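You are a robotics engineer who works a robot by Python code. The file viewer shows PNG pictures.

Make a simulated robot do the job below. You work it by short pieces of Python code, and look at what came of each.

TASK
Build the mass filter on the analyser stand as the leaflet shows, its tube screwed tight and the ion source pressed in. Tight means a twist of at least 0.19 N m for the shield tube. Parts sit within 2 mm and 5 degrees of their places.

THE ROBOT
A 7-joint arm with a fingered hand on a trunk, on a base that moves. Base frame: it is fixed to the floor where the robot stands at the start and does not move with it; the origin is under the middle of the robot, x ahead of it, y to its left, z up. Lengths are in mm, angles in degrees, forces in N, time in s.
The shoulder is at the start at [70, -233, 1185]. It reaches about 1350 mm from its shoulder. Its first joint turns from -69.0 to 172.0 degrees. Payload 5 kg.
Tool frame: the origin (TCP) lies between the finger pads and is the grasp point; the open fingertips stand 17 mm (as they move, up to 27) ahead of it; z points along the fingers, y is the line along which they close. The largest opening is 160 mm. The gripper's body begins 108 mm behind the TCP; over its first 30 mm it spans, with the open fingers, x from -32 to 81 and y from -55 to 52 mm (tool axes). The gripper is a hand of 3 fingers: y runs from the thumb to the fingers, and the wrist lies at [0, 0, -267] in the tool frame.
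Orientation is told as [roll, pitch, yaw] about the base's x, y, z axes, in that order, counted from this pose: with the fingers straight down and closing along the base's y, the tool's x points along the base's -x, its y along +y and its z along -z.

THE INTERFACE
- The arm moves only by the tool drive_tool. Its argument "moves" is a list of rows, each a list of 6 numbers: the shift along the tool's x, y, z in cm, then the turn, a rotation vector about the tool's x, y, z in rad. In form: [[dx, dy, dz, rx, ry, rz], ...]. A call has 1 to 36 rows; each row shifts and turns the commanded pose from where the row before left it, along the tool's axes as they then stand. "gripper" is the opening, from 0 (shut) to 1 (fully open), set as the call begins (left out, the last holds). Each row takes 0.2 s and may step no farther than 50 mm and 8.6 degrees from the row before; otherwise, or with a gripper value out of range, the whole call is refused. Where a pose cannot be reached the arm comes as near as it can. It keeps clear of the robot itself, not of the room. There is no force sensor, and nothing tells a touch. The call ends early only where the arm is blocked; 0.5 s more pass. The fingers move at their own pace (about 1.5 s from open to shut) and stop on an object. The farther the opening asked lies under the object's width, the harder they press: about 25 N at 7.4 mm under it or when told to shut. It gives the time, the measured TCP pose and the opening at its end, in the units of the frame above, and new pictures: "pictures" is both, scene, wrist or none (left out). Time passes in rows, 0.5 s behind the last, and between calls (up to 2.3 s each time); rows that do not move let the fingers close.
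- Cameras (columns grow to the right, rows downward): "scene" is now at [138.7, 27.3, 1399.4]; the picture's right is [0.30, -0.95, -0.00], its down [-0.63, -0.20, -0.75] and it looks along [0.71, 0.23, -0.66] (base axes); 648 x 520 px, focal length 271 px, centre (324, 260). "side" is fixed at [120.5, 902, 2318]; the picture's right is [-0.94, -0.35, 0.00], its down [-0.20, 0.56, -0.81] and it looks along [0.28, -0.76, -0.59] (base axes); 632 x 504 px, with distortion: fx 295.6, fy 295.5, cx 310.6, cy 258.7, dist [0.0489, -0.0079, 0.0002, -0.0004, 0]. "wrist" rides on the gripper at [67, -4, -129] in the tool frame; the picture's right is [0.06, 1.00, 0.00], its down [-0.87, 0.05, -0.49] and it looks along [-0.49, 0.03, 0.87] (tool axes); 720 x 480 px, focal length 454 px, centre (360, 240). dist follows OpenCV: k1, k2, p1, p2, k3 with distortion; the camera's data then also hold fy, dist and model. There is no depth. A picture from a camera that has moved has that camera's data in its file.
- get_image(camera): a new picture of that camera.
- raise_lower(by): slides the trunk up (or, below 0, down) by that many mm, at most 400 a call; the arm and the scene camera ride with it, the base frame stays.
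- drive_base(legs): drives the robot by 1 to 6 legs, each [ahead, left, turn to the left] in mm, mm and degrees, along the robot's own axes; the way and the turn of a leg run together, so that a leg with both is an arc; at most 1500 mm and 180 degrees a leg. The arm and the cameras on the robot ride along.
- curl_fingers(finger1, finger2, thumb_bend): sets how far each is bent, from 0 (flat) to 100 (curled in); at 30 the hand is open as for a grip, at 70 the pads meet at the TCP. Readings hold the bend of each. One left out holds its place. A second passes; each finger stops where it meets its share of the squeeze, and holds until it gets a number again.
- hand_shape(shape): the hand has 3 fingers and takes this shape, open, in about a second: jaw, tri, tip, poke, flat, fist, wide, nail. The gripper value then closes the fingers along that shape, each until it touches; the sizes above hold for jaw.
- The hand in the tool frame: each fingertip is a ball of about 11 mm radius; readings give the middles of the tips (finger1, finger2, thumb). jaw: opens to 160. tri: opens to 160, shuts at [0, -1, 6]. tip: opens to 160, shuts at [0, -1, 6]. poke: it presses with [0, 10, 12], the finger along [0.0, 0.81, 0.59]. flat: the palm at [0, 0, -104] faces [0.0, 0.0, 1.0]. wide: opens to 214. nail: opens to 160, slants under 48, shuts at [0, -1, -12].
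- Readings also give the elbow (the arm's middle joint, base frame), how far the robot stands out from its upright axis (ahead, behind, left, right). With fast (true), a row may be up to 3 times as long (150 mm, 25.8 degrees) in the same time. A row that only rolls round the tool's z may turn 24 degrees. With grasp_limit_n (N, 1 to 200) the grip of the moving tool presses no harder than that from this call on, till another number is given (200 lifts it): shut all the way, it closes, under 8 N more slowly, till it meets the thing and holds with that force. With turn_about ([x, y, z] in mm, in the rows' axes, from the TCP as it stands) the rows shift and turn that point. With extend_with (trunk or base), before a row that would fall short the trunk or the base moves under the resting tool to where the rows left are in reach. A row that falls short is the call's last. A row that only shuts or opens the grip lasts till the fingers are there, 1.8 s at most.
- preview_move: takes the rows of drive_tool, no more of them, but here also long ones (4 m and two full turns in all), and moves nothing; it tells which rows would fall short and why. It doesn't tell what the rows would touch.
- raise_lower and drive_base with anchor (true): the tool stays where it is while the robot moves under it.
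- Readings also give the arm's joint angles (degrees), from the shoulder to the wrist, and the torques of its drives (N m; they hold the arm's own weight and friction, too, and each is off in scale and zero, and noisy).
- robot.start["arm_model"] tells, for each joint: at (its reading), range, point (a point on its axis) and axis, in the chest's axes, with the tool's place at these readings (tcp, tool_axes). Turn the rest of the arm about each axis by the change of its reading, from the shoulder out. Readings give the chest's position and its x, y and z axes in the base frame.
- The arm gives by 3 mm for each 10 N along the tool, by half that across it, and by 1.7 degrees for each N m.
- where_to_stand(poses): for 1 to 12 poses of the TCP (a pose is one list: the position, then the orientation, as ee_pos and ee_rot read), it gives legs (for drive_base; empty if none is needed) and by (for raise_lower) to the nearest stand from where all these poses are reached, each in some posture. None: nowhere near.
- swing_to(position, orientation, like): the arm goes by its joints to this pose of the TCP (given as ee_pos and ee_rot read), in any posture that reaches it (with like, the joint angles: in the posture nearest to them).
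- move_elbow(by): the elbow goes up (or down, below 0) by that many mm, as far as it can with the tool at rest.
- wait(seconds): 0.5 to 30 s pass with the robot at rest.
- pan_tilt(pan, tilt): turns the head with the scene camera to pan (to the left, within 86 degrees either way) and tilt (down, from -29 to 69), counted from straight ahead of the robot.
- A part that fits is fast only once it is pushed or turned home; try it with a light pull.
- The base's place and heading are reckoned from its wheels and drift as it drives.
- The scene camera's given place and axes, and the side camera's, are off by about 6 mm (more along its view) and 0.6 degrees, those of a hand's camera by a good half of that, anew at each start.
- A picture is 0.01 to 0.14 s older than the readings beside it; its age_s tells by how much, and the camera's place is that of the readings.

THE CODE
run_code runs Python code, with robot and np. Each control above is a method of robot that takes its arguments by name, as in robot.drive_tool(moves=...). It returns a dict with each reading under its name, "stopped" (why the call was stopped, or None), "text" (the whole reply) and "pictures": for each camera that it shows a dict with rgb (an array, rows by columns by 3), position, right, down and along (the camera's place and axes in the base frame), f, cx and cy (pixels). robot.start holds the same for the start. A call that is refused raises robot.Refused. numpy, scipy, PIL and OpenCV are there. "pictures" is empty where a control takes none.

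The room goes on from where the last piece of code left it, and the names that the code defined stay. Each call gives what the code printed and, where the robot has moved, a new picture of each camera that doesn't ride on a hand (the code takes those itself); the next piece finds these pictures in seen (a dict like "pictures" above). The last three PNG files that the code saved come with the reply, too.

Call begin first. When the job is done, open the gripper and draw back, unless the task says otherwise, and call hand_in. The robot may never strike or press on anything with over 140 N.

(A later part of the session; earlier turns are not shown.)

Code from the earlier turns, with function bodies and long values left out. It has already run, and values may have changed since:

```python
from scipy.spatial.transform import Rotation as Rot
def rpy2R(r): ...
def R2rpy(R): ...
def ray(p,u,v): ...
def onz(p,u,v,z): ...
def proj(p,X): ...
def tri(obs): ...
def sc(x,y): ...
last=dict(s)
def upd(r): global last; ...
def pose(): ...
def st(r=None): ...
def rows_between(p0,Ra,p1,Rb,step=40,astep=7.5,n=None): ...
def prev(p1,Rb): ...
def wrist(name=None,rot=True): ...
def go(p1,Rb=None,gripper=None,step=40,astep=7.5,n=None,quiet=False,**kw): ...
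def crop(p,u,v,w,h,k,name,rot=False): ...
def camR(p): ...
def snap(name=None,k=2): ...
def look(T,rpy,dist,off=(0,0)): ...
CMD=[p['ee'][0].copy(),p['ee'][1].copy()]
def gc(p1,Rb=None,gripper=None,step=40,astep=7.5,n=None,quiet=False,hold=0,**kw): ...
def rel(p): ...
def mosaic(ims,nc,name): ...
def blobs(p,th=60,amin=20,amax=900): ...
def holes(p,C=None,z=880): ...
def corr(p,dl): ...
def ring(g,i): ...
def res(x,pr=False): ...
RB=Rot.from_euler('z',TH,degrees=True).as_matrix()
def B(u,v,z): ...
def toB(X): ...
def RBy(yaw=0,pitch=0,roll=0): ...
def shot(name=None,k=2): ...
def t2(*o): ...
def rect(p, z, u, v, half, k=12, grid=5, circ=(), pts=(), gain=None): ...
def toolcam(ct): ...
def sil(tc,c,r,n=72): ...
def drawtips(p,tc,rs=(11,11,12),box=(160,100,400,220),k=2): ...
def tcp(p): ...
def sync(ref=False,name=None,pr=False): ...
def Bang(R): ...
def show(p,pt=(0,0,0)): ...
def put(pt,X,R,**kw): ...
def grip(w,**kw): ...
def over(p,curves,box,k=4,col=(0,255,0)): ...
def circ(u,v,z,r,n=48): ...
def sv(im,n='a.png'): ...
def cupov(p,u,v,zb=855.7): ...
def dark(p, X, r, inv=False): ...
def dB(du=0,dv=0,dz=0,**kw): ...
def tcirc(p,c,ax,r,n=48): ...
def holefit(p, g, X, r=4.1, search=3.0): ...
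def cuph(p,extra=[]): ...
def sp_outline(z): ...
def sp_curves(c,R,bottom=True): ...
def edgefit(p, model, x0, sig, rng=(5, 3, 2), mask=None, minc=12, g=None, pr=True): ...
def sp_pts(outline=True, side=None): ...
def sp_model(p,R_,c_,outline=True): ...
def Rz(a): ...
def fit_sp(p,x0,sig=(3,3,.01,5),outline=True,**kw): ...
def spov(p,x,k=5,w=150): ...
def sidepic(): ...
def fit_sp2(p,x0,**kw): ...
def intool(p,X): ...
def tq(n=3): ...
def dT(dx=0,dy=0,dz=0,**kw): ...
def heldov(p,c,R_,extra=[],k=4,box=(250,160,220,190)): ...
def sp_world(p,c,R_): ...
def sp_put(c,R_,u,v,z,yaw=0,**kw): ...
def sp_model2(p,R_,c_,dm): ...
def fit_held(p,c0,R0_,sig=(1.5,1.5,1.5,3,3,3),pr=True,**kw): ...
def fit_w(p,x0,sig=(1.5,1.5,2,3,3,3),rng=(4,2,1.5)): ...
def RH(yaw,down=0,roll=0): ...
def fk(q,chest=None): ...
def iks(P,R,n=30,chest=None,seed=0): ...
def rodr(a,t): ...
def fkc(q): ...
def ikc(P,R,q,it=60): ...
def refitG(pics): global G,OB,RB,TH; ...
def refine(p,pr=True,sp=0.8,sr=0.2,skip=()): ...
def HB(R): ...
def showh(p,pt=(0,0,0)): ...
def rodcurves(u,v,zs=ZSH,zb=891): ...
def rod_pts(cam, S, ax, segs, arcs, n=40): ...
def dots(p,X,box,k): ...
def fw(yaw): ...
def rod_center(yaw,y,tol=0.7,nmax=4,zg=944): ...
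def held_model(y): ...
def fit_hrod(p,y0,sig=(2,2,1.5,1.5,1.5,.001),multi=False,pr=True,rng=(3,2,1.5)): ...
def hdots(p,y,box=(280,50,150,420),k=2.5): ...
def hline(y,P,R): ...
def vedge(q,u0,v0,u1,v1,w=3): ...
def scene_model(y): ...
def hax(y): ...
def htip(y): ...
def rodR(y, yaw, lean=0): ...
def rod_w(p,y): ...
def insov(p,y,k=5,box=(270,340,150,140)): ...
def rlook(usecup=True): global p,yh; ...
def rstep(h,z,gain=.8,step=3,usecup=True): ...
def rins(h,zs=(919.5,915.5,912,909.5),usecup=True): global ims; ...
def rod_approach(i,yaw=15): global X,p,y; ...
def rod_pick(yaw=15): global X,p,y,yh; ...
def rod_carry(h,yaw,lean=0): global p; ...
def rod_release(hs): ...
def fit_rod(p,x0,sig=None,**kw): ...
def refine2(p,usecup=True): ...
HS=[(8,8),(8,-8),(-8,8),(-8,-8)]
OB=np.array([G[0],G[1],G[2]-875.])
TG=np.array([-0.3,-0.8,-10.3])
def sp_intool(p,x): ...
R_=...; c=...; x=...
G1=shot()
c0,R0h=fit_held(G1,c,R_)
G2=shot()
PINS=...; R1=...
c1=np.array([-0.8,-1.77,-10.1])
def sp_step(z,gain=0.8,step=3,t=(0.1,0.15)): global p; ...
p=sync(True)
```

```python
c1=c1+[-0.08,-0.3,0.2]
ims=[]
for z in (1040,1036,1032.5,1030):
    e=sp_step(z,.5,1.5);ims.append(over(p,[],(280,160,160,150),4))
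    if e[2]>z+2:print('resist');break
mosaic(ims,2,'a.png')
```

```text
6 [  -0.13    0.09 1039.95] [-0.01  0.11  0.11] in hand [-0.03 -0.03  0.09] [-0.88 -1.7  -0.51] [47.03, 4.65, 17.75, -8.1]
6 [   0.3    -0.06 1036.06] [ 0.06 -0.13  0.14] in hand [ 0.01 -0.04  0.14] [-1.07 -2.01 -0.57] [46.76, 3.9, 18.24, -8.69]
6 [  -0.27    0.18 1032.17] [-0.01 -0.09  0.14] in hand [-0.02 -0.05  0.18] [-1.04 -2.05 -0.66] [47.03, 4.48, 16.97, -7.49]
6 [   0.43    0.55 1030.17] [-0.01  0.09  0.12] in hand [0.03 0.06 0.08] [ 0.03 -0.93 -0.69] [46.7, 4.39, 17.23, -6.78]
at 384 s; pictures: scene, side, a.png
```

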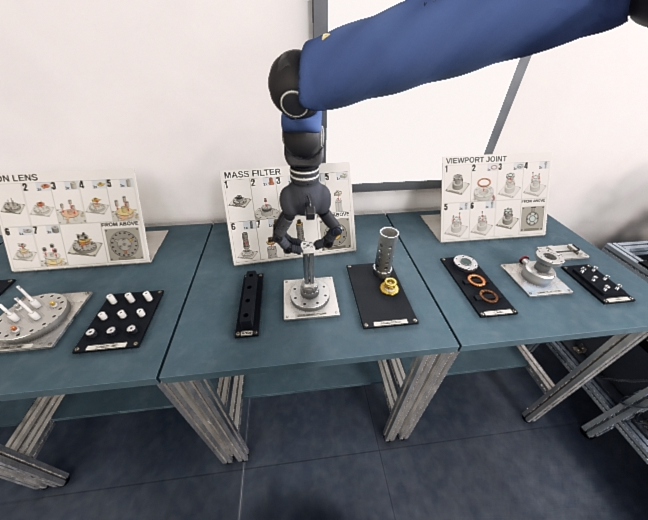

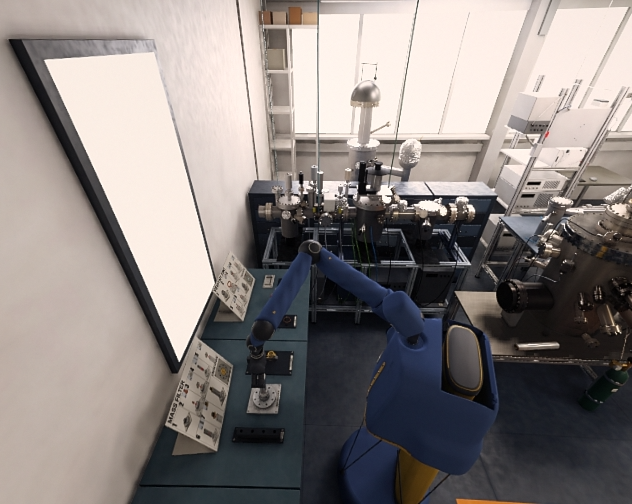

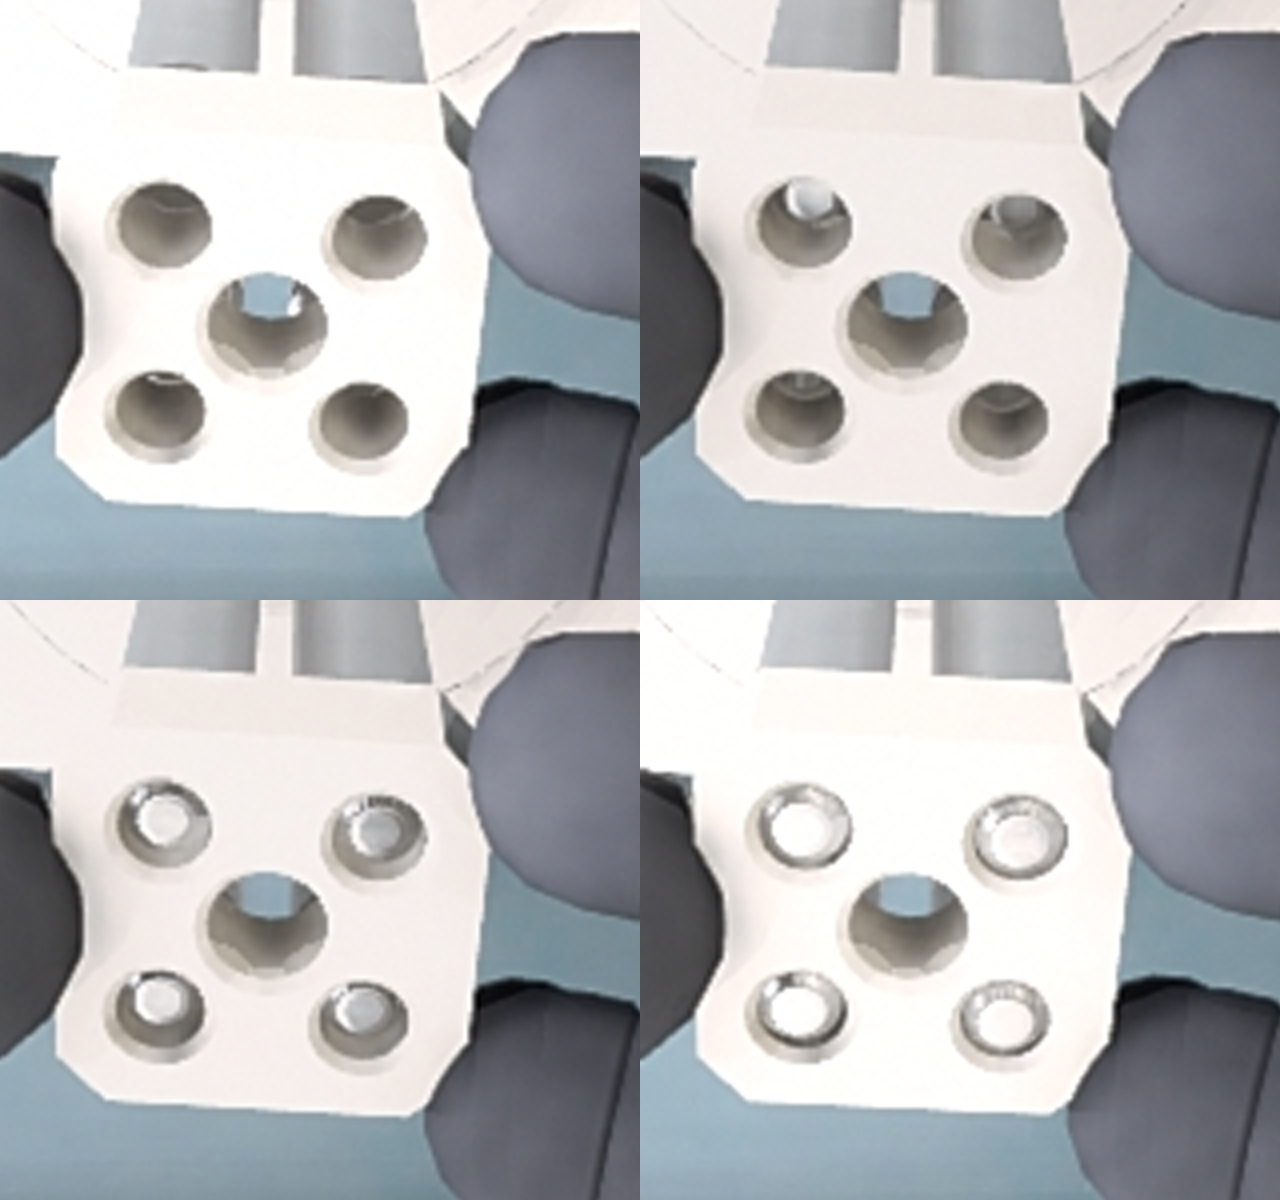

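```python
grip(43)
dB(0,0,35,step=8)
H1=sync(True,None,True)
fit_w(H1,[0,0,1042,0,0,0])
gc(B(-40,0,1085),RBy(0,-40),gripper=100/160)
H2=sync(True,'w.png',True)
c=proj(H2,B(0,0,1037))
mosaic([over(H1,[sp_outline(1043)@RB.T+OB],(280,110,160,160),4),over(H2,[sp_outline(1043)@RB.T+OB,sp_outline(1031)@RB.T+OB],(c[0]-80,c[1]-80,160,160),4)],2,'a.png')
```

```text
grip 45.6 [64.0, 64.0, 50.0] [[14.9, 31.5, -11.0], [-15.2, 31.7, -10.6], [0.6, -33.4, -13.2]] None
  holes [2 3 4 5 6 7] r 3.83 corr [ 0.15  0.13 -1.27 -0.02  0.05  0.06] res 0.05
  fit [   0.82    0.   1040.8     0.85   -1.2     0.43] n 167 / 207 mad 0.20
t 388.3 pos [575.8, 218.5, 1085.5] rot [0.0, -40.1, 19.4] w 97.9 stop None 
  q [129.5, 7.2, -106.9, 130.2, -65.8, -16.3, 104.3] tq [37.98, 3.29, 14.41, -7.52, -0.41, -1.06, 0.23] bend [45.0, 45.0, 47.0]
  no holes
at 388 s; pictures: scene, side, w.png, a.png
```

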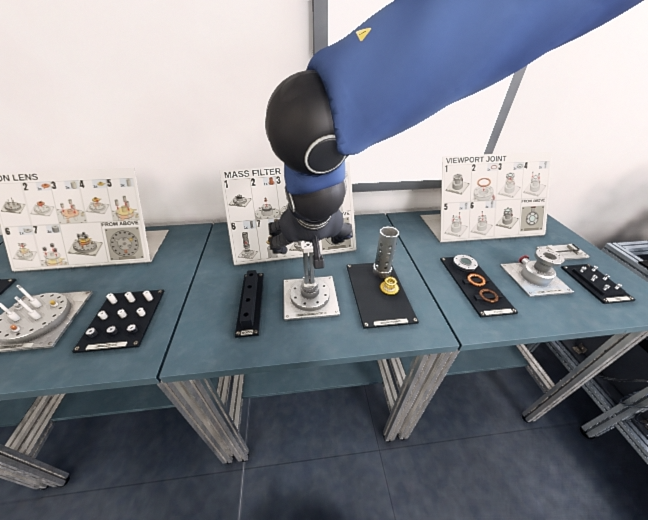

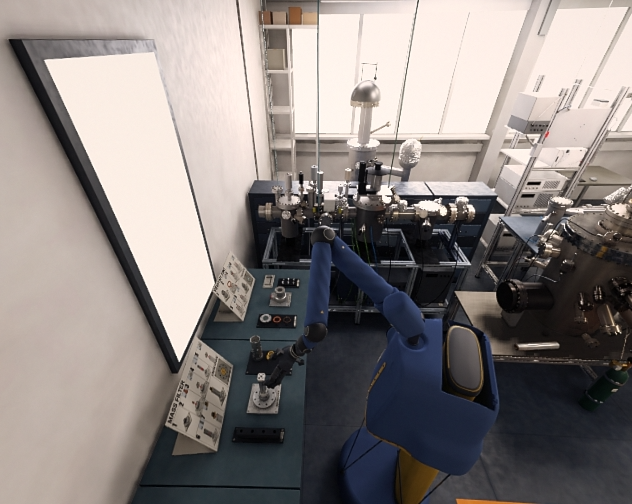

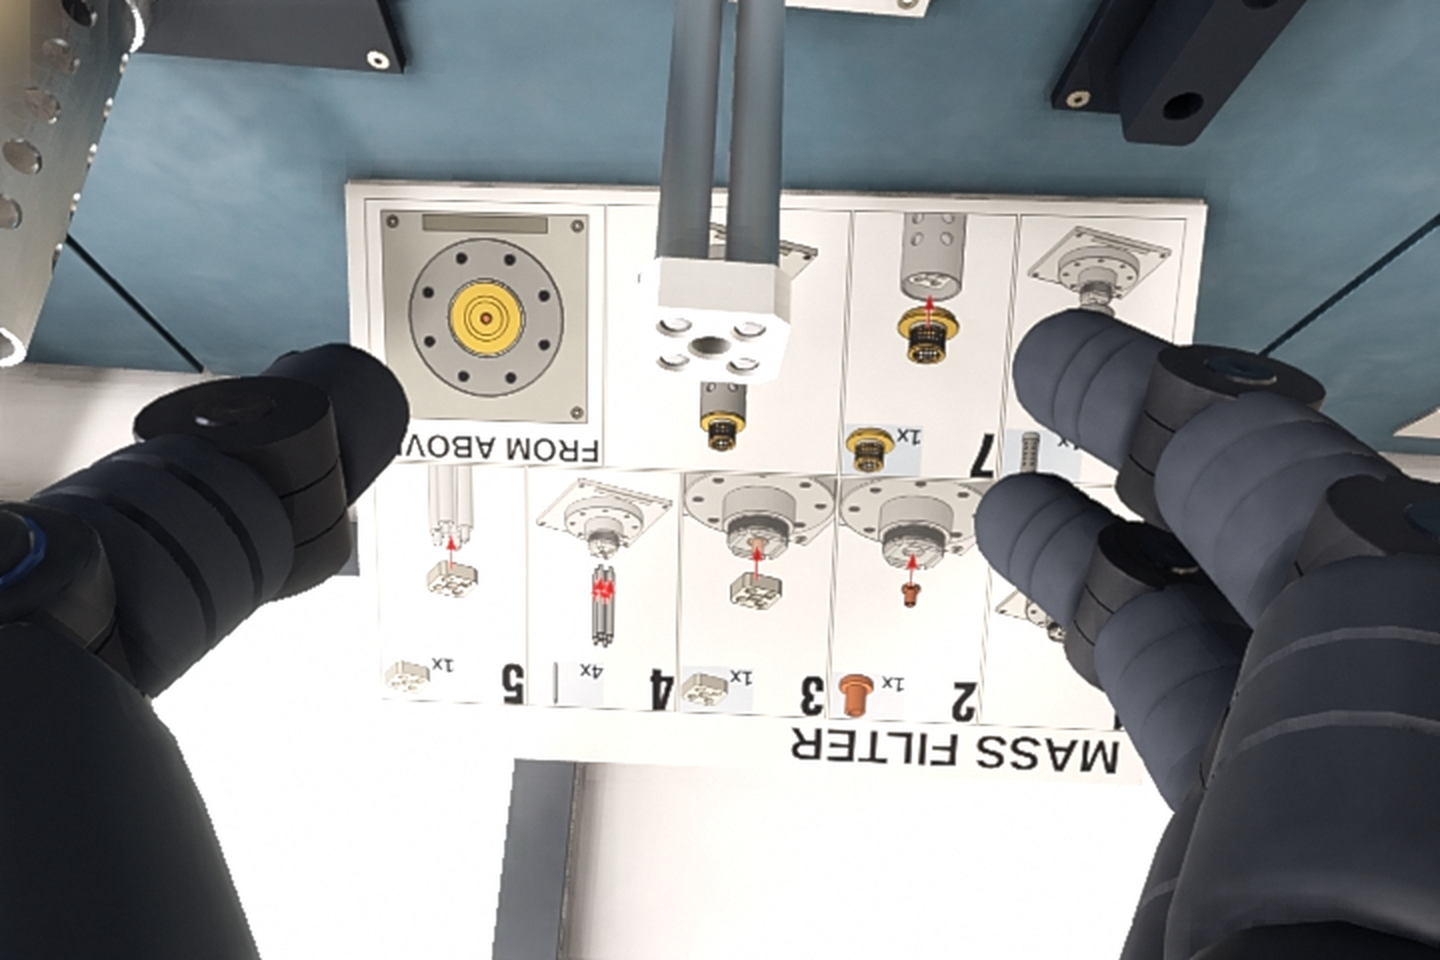

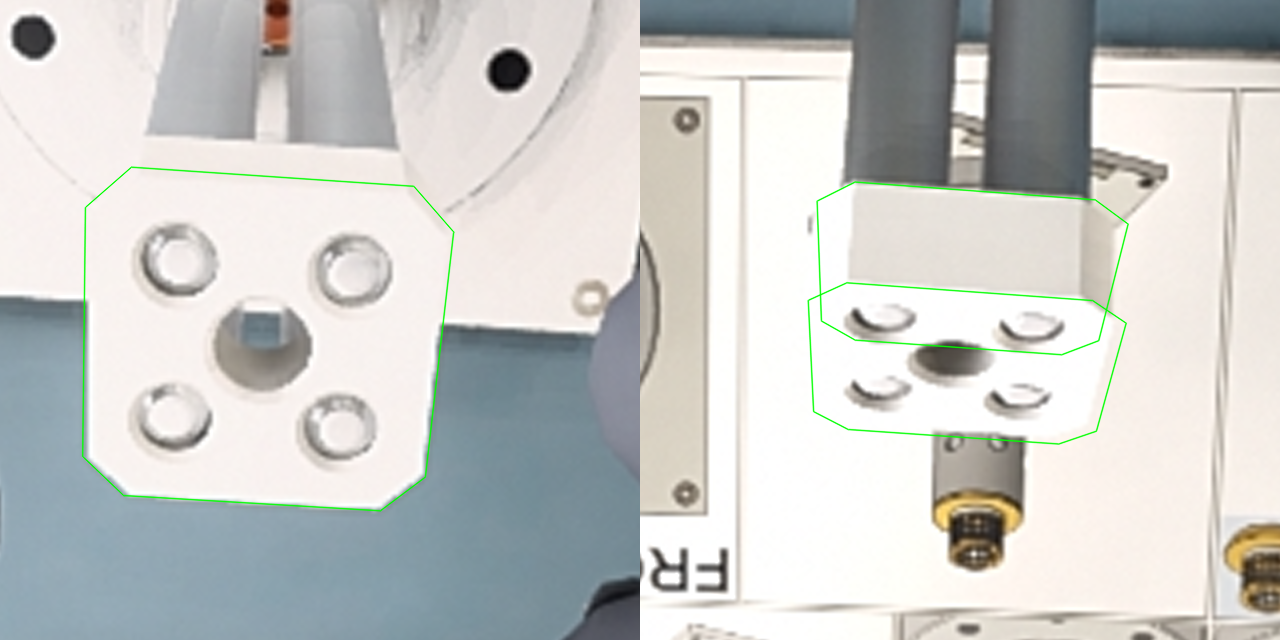

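```python
gc(B(-40,-60,1130),RBy(0,0),quiet=True)
upd(robot.hand_shape(shape='jaw'));grip(90)
gc(B(60,-236,1085),RBy(0,0),quiet=True)
J1=sync(name='w.png')
gc(B(74.7,-226,1075),RBy(-60,0),quiet=True)
J2=sync()
gc(B(74.7,-246,1075),RBy(90,0),quiet=True)
J3=sync()
mosaic([rect(q,1013,74.7,-236,34,8,5,circ=[(74.7,-236,26),(74.7,-236,24)]) for q in (J1,J2,J3)],3,'a.png')
```

```text
grip 90.3 [48.0, 48.0, 47.0] [[14.8, 54.8, 6.8], [-15.5, 54.0, 7.9], [0.4, -58.4, 5.0]] None
at 402 s; pictures: scene, side, w.png, a.png
```

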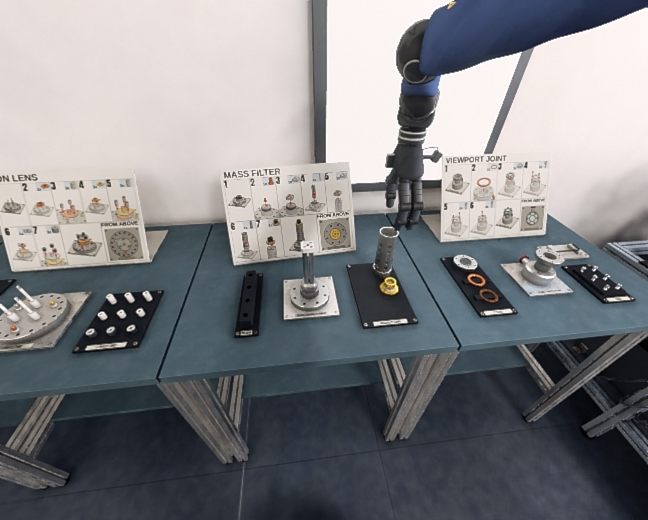

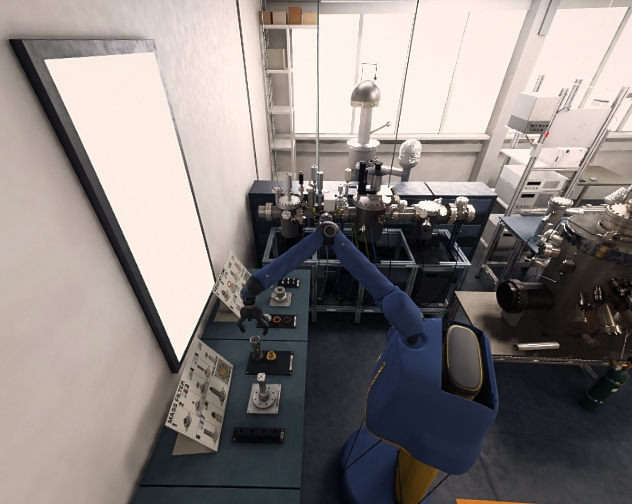

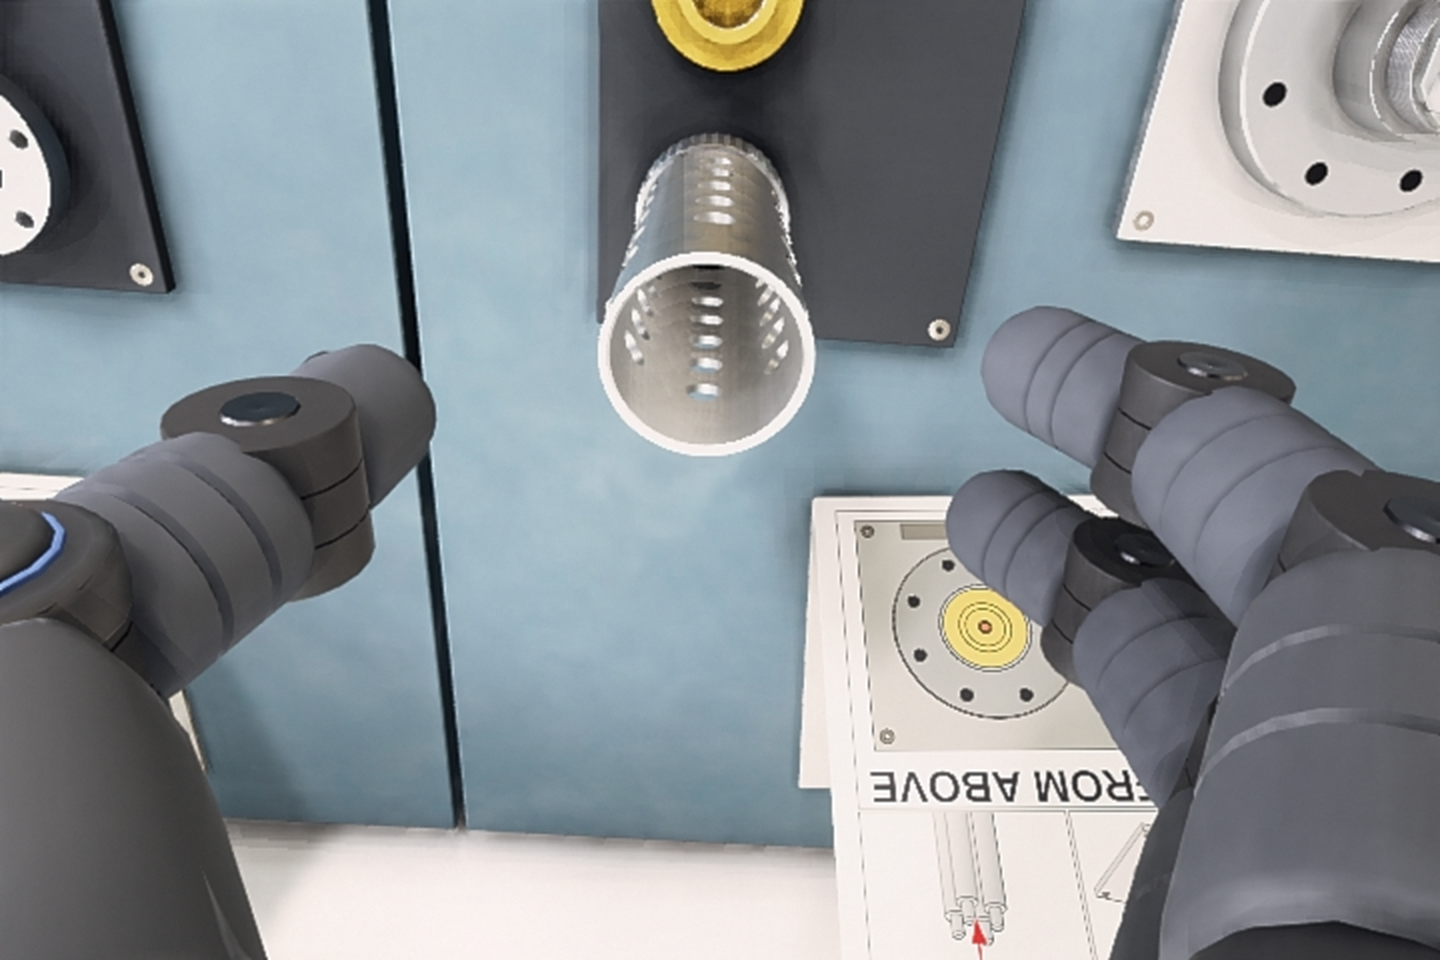

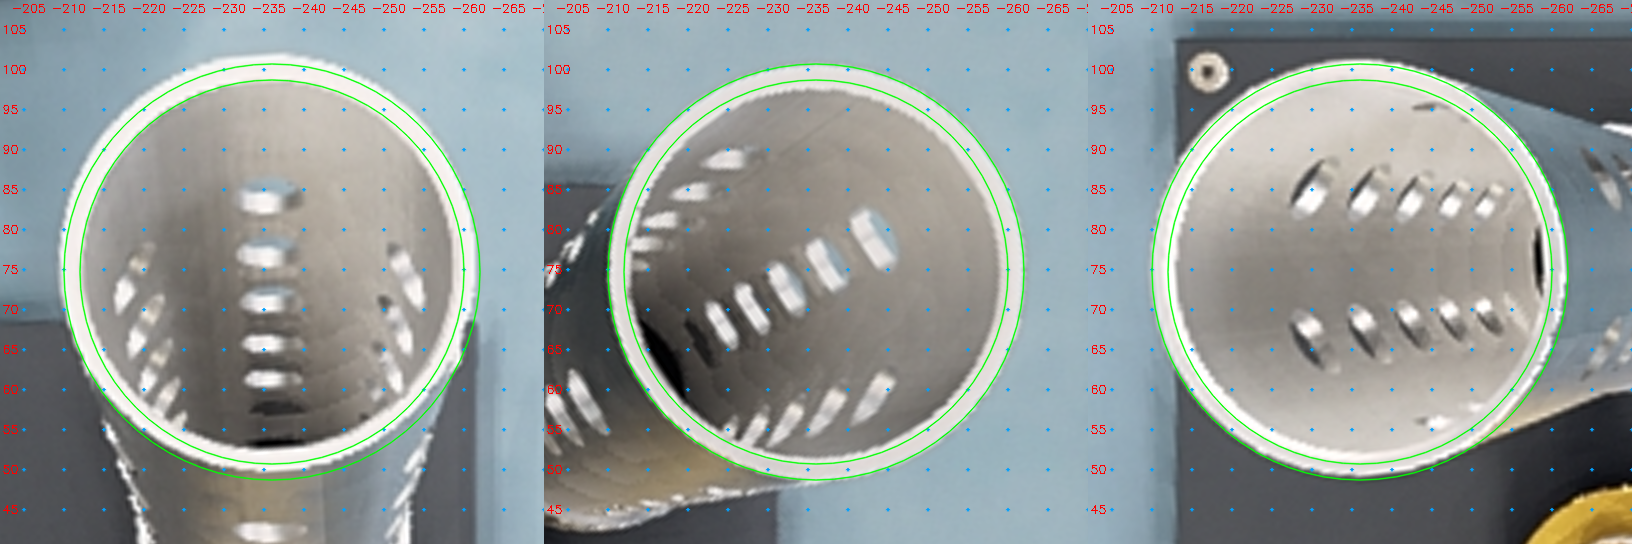

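```python
import inspect
print(last.keys())
st()
```

```text
dict_keys(['stopped', 'text', 'time', 'ee_pos', 'ee_rot', 'width', 'shape', 'bend', 'fingertips', 'joint angles', 'joint torques', 'elbow', "joints allow a turn about the tool's z of", 'trunk travel left (down, up)', 'robot x, y, heading', 'stands out', 'chest position', 'chest axes', 'head pan, tilt', 'pictures'])
t 402.0 pos [765.5, 26.2, 1076.4] rot [-0.1, 0.4, 109.4] w 90.2 stop None 
  q [129.6, 13.9, -128.7, 93.3, -60.7, 36.1, -33.5] tq [49.34, -1.96, 14.84, -9.88, -0.11, 0.07, 0.37] bend [48.0, 48.0, 47.0]
at 402 s; pictures: none, as the robot has not moved
```

```python
p=sync(False,'a.png');show(p)
print(last['text'])
```

```text
  pt [  74.78 -246.44 1074.97] rpy [-0.08  0.33 90.36] w 90.2 tq [49.34, -1.96, 14.84, -9.88, -0.11, 0.07, 0.37]
time: 402.0
ee_pos: [765.5, 26.2, 1076.4]
ee_rot: [-0.1, 0.4, 109.4]
width: 90.2
shape: jaw
bend: [48.0, 48.0, 47.0]
fingertips: [[14.9, 54.7, 7.2], [-15.0, 54.4, 5.9], [-0.4, -57.9, 4.4]]
joint angles: [129.6, 13.9, -128.7, 93.3, -60.7, 36.1, -33.5]
joint torques: [49.34, -1.96, 14.84, -9.88, -0.11, 0.07, 0.37]
elbow: [463.6, -273.6, 1568.2]
joints allow a turn about the tool's z of: [210.0, -150.0]
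trunk travel left (down, up): [-625.0, 315.0]
robot x, y, heading: [-48.8, 62.8, 0.5]
stands out: [906.0, 280.0, 280.0, 437.0]
chest position: [-41.3, 58.8, 1235.0]
chest axes: [[1.0, 0.0038, -0.0047], [-0.0037, 1.0, 0.0026], [0.0047, -0.0026, 1.0]]
head pan, tilt: [12.0, 39.9]
at 402 s; pictures: a.png
```

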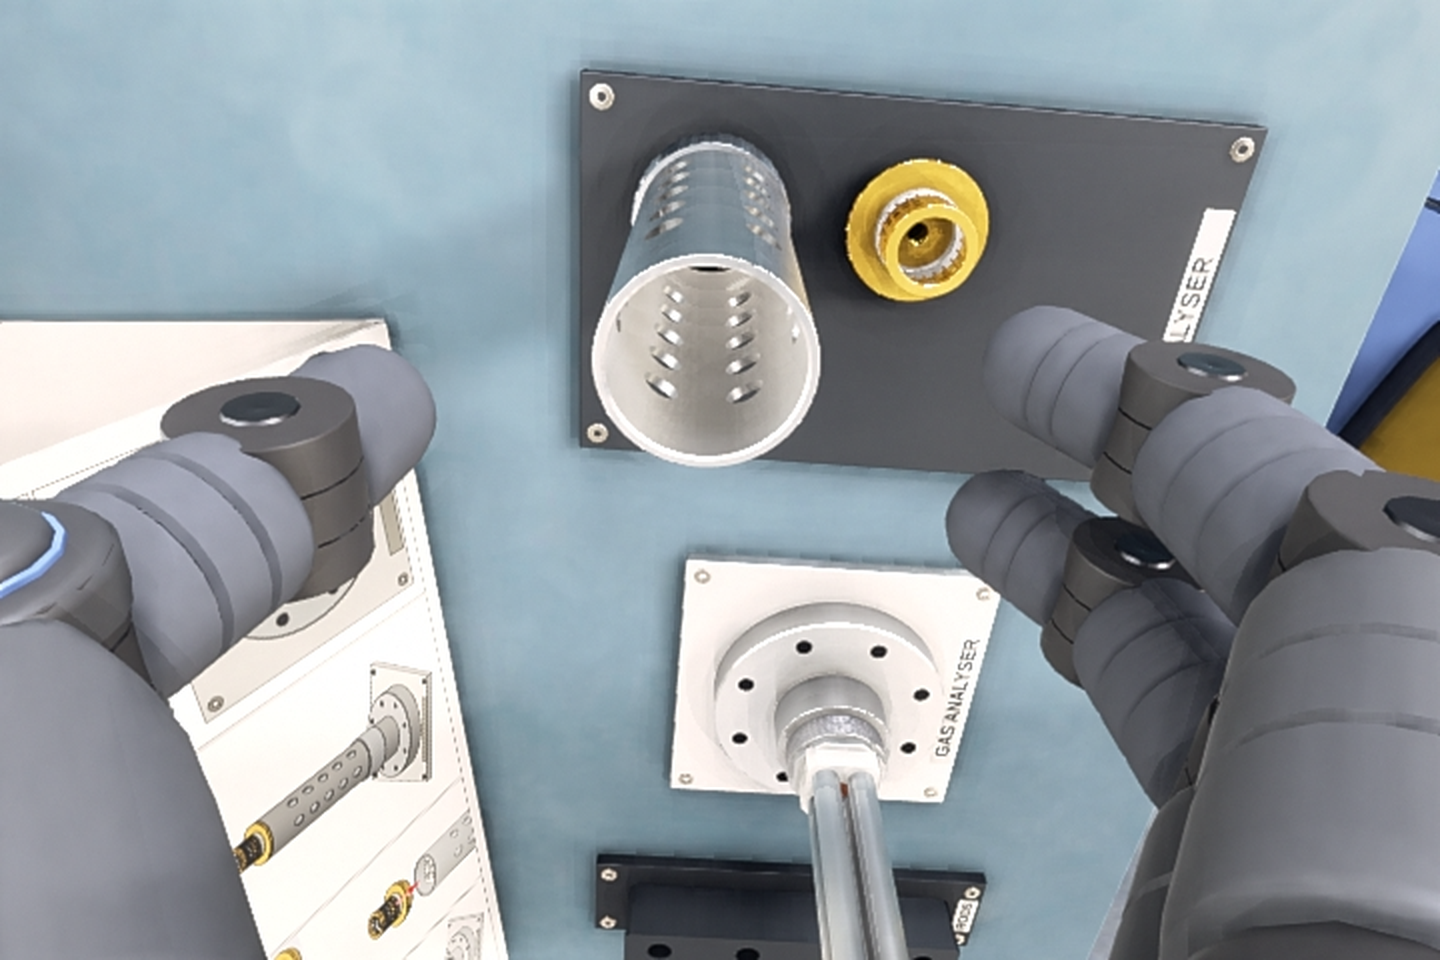

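```python
def circm(c,r,ax=(0,0,1),n=48):
    ax=np.array(ax,float);ax/=np.linalg.norm(ax);a=np.cross(ax,[.3,.9,.1]);a/=np.linalg.norm(a);b=np.cross(ax,a);t=np.linspace(0,2*np.pi,n,endpoint=False)
    return c+r*(np.outer(np.cos(t),a)+np.outer(np.sin(t),b)), -np.outer(np.sin(t),a)+np.outer(np.cos(t),b)
def rimmodel(x):
    X,T=circm(B(x[0],x[1],x[2]),x[3],RB[:,2]);return X,T,np.zeros(len(X))
p=refine(p)
x=edgefit(p,rimmodel,[75,-235.8,1013,26],[3,3,3,.01],rng=(2,1.5))
gc(B(76.6,-235.8,1040),RBy(90),step=15,quiet=True)
p2=sync(False,'b.png');show(p2)
x=edgefit(p2,rimmodel,[75,-235.8,1013,26],[3,3,3,.01],rng=(3,2,1.5))
sv(over(p2,[circ(x[0],x[1],x[2],26)],(200,80,320,280),4),'a.png')
print(intool(p2,B(*x[:3])))
```

```text
holes [6 7] r 3.64 corr [ 0.02  0.28 -0.15 -0.19  0.03  0.04] res 0.02
  fit [  74.97 -234.98 1013.45   26.  ] n 47 / 48 mad 0.13
  pt [  76.43 -235.78 1039.08] rpy [ 0.02 -0.18 89.73] w 90.2 tq [50.18, -1.78, 16.29, -9.49, 0.3, 0.18, 0.26]
  fit [  74.77 -236.   1012.66   26.  ] n 47 / 48 mad 0.11
[ 0.31  1.65 26.42]
at 403 s; pictures: scene, side, b.png, a.png
```

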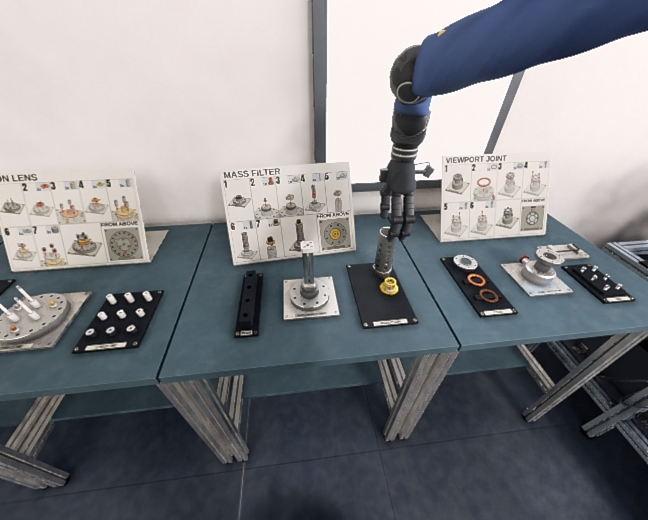

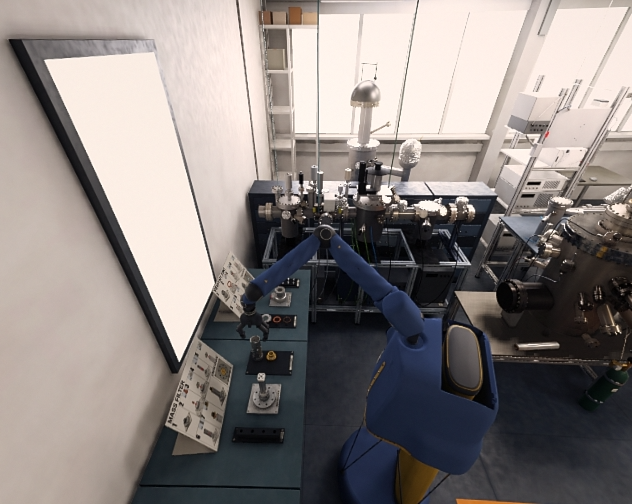

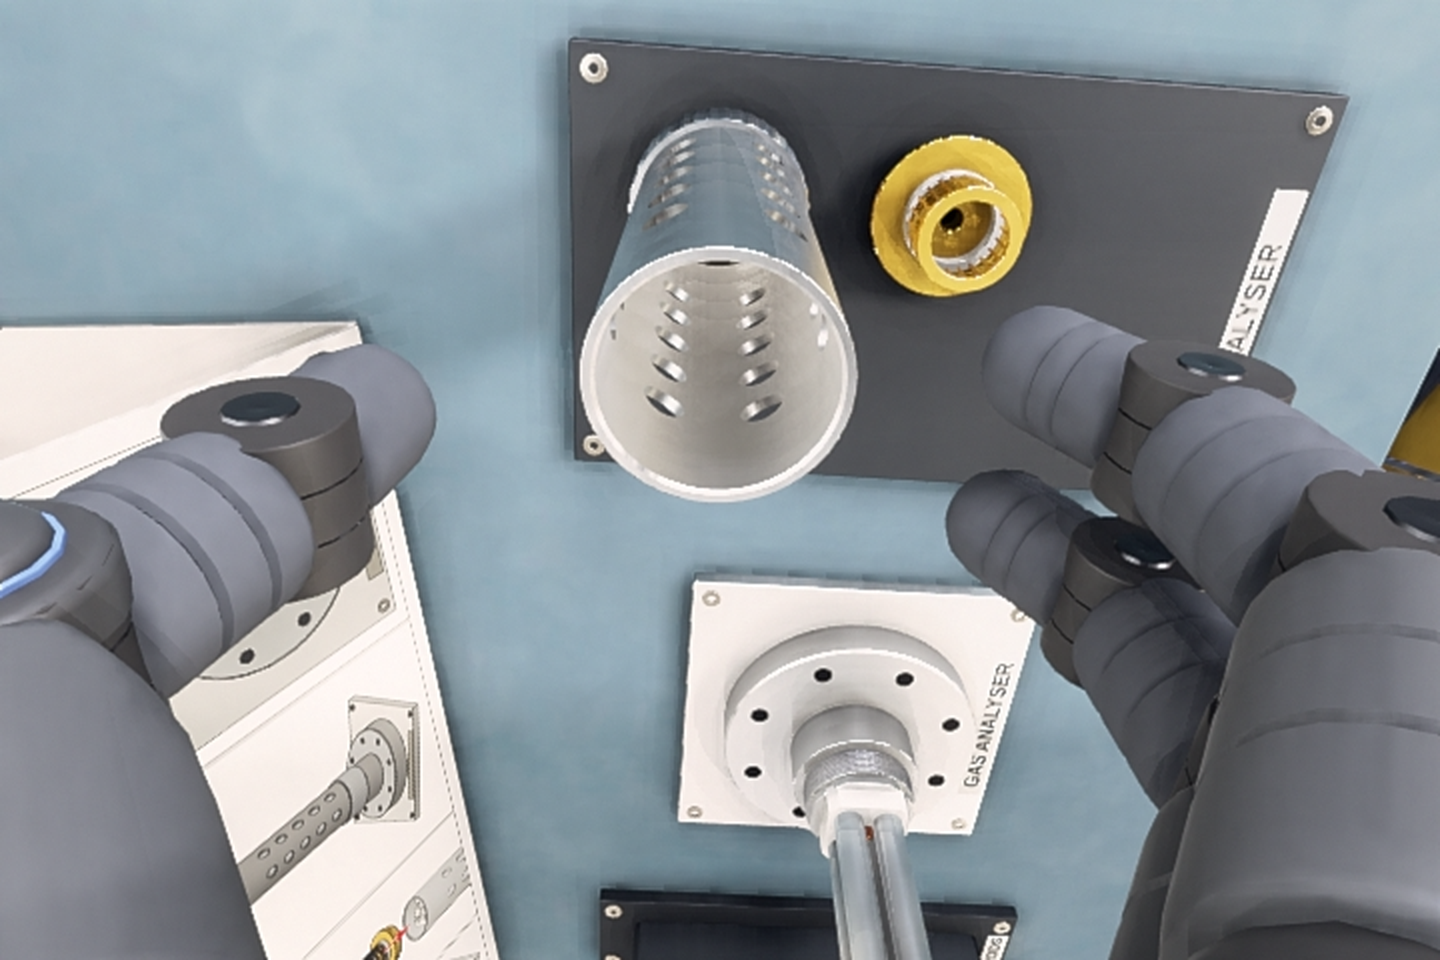

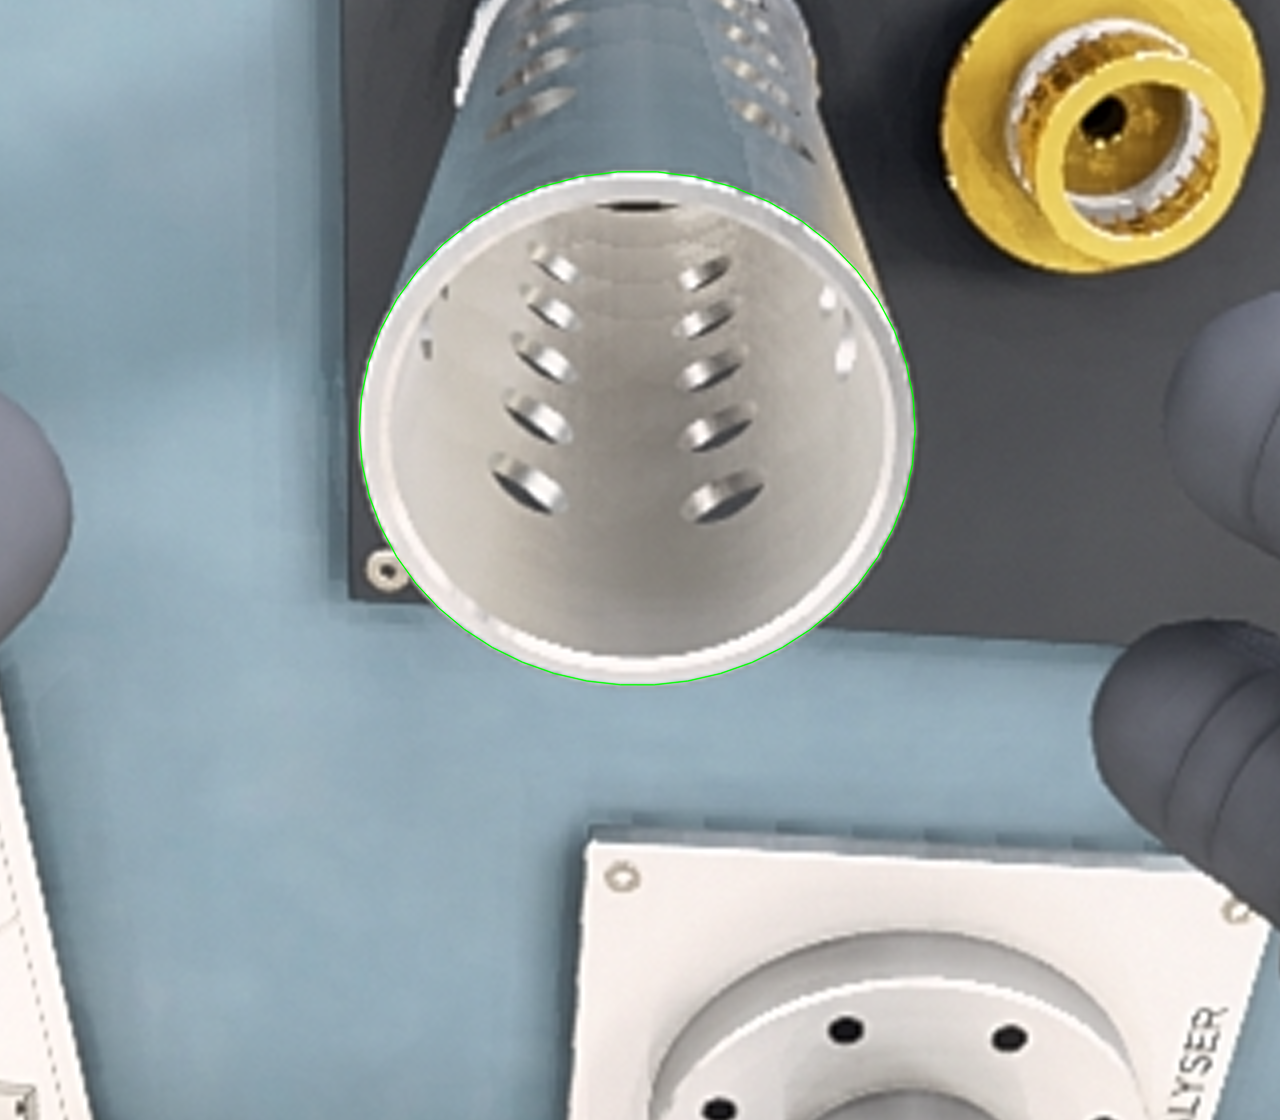

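```python
def rim_tool(p,x0,pr=True,rng=(5,3,2),mask=None,r=26):
    P,R=tcp(p)
    def m(x):
        X,T=circm(P+R@x[:3],r,R@np.array([x[3],x[4],1]),n=72);return X,T,np.zeros(len(X))
    return edgefit(p,m,list(x0)+[0,0][:5-len(x0)],[3,3,3,.01,.01],rng=rng,pr=pr,mask=mask)
gc(B(76.5,-236.0,999.5),RBy(90),step=10,quiet=True)
grip(62,grasp_limit_n=8)
p2=sync(False,'b.png');show(p2)
x0=intool(p2,B(74.8,-236,1012.8));print(x0)
x=rim_tool(p2,x0)
sv(over(p2,[tcirc(p2,x[:3],np.array([x[3],x[4],1]),26)],(160,40,400,320),4),'a.png')
```

```text
grip 61.0 [55.0, 55.0, 55.0] [[14.8, 41.3, 5.5], [-15.3, 41.5, 6.7], [0.2, -42.4, 5.2]] None
  pt [  76.23 -235.15  999.89] rpy [-0.02 -0.2  89.79] w 61.0 tq [51.26, -1.9, 17.1, -8.54, 0.02, 0.09, 0.24]
[  0.81   1.42 -12.91]
  fit [ -0.67   2.07 -12.66  -0.    -0.  ] n 72 / 72 mad 0.15
at 406 s; pictures: scene, side, b.png, a.png
```

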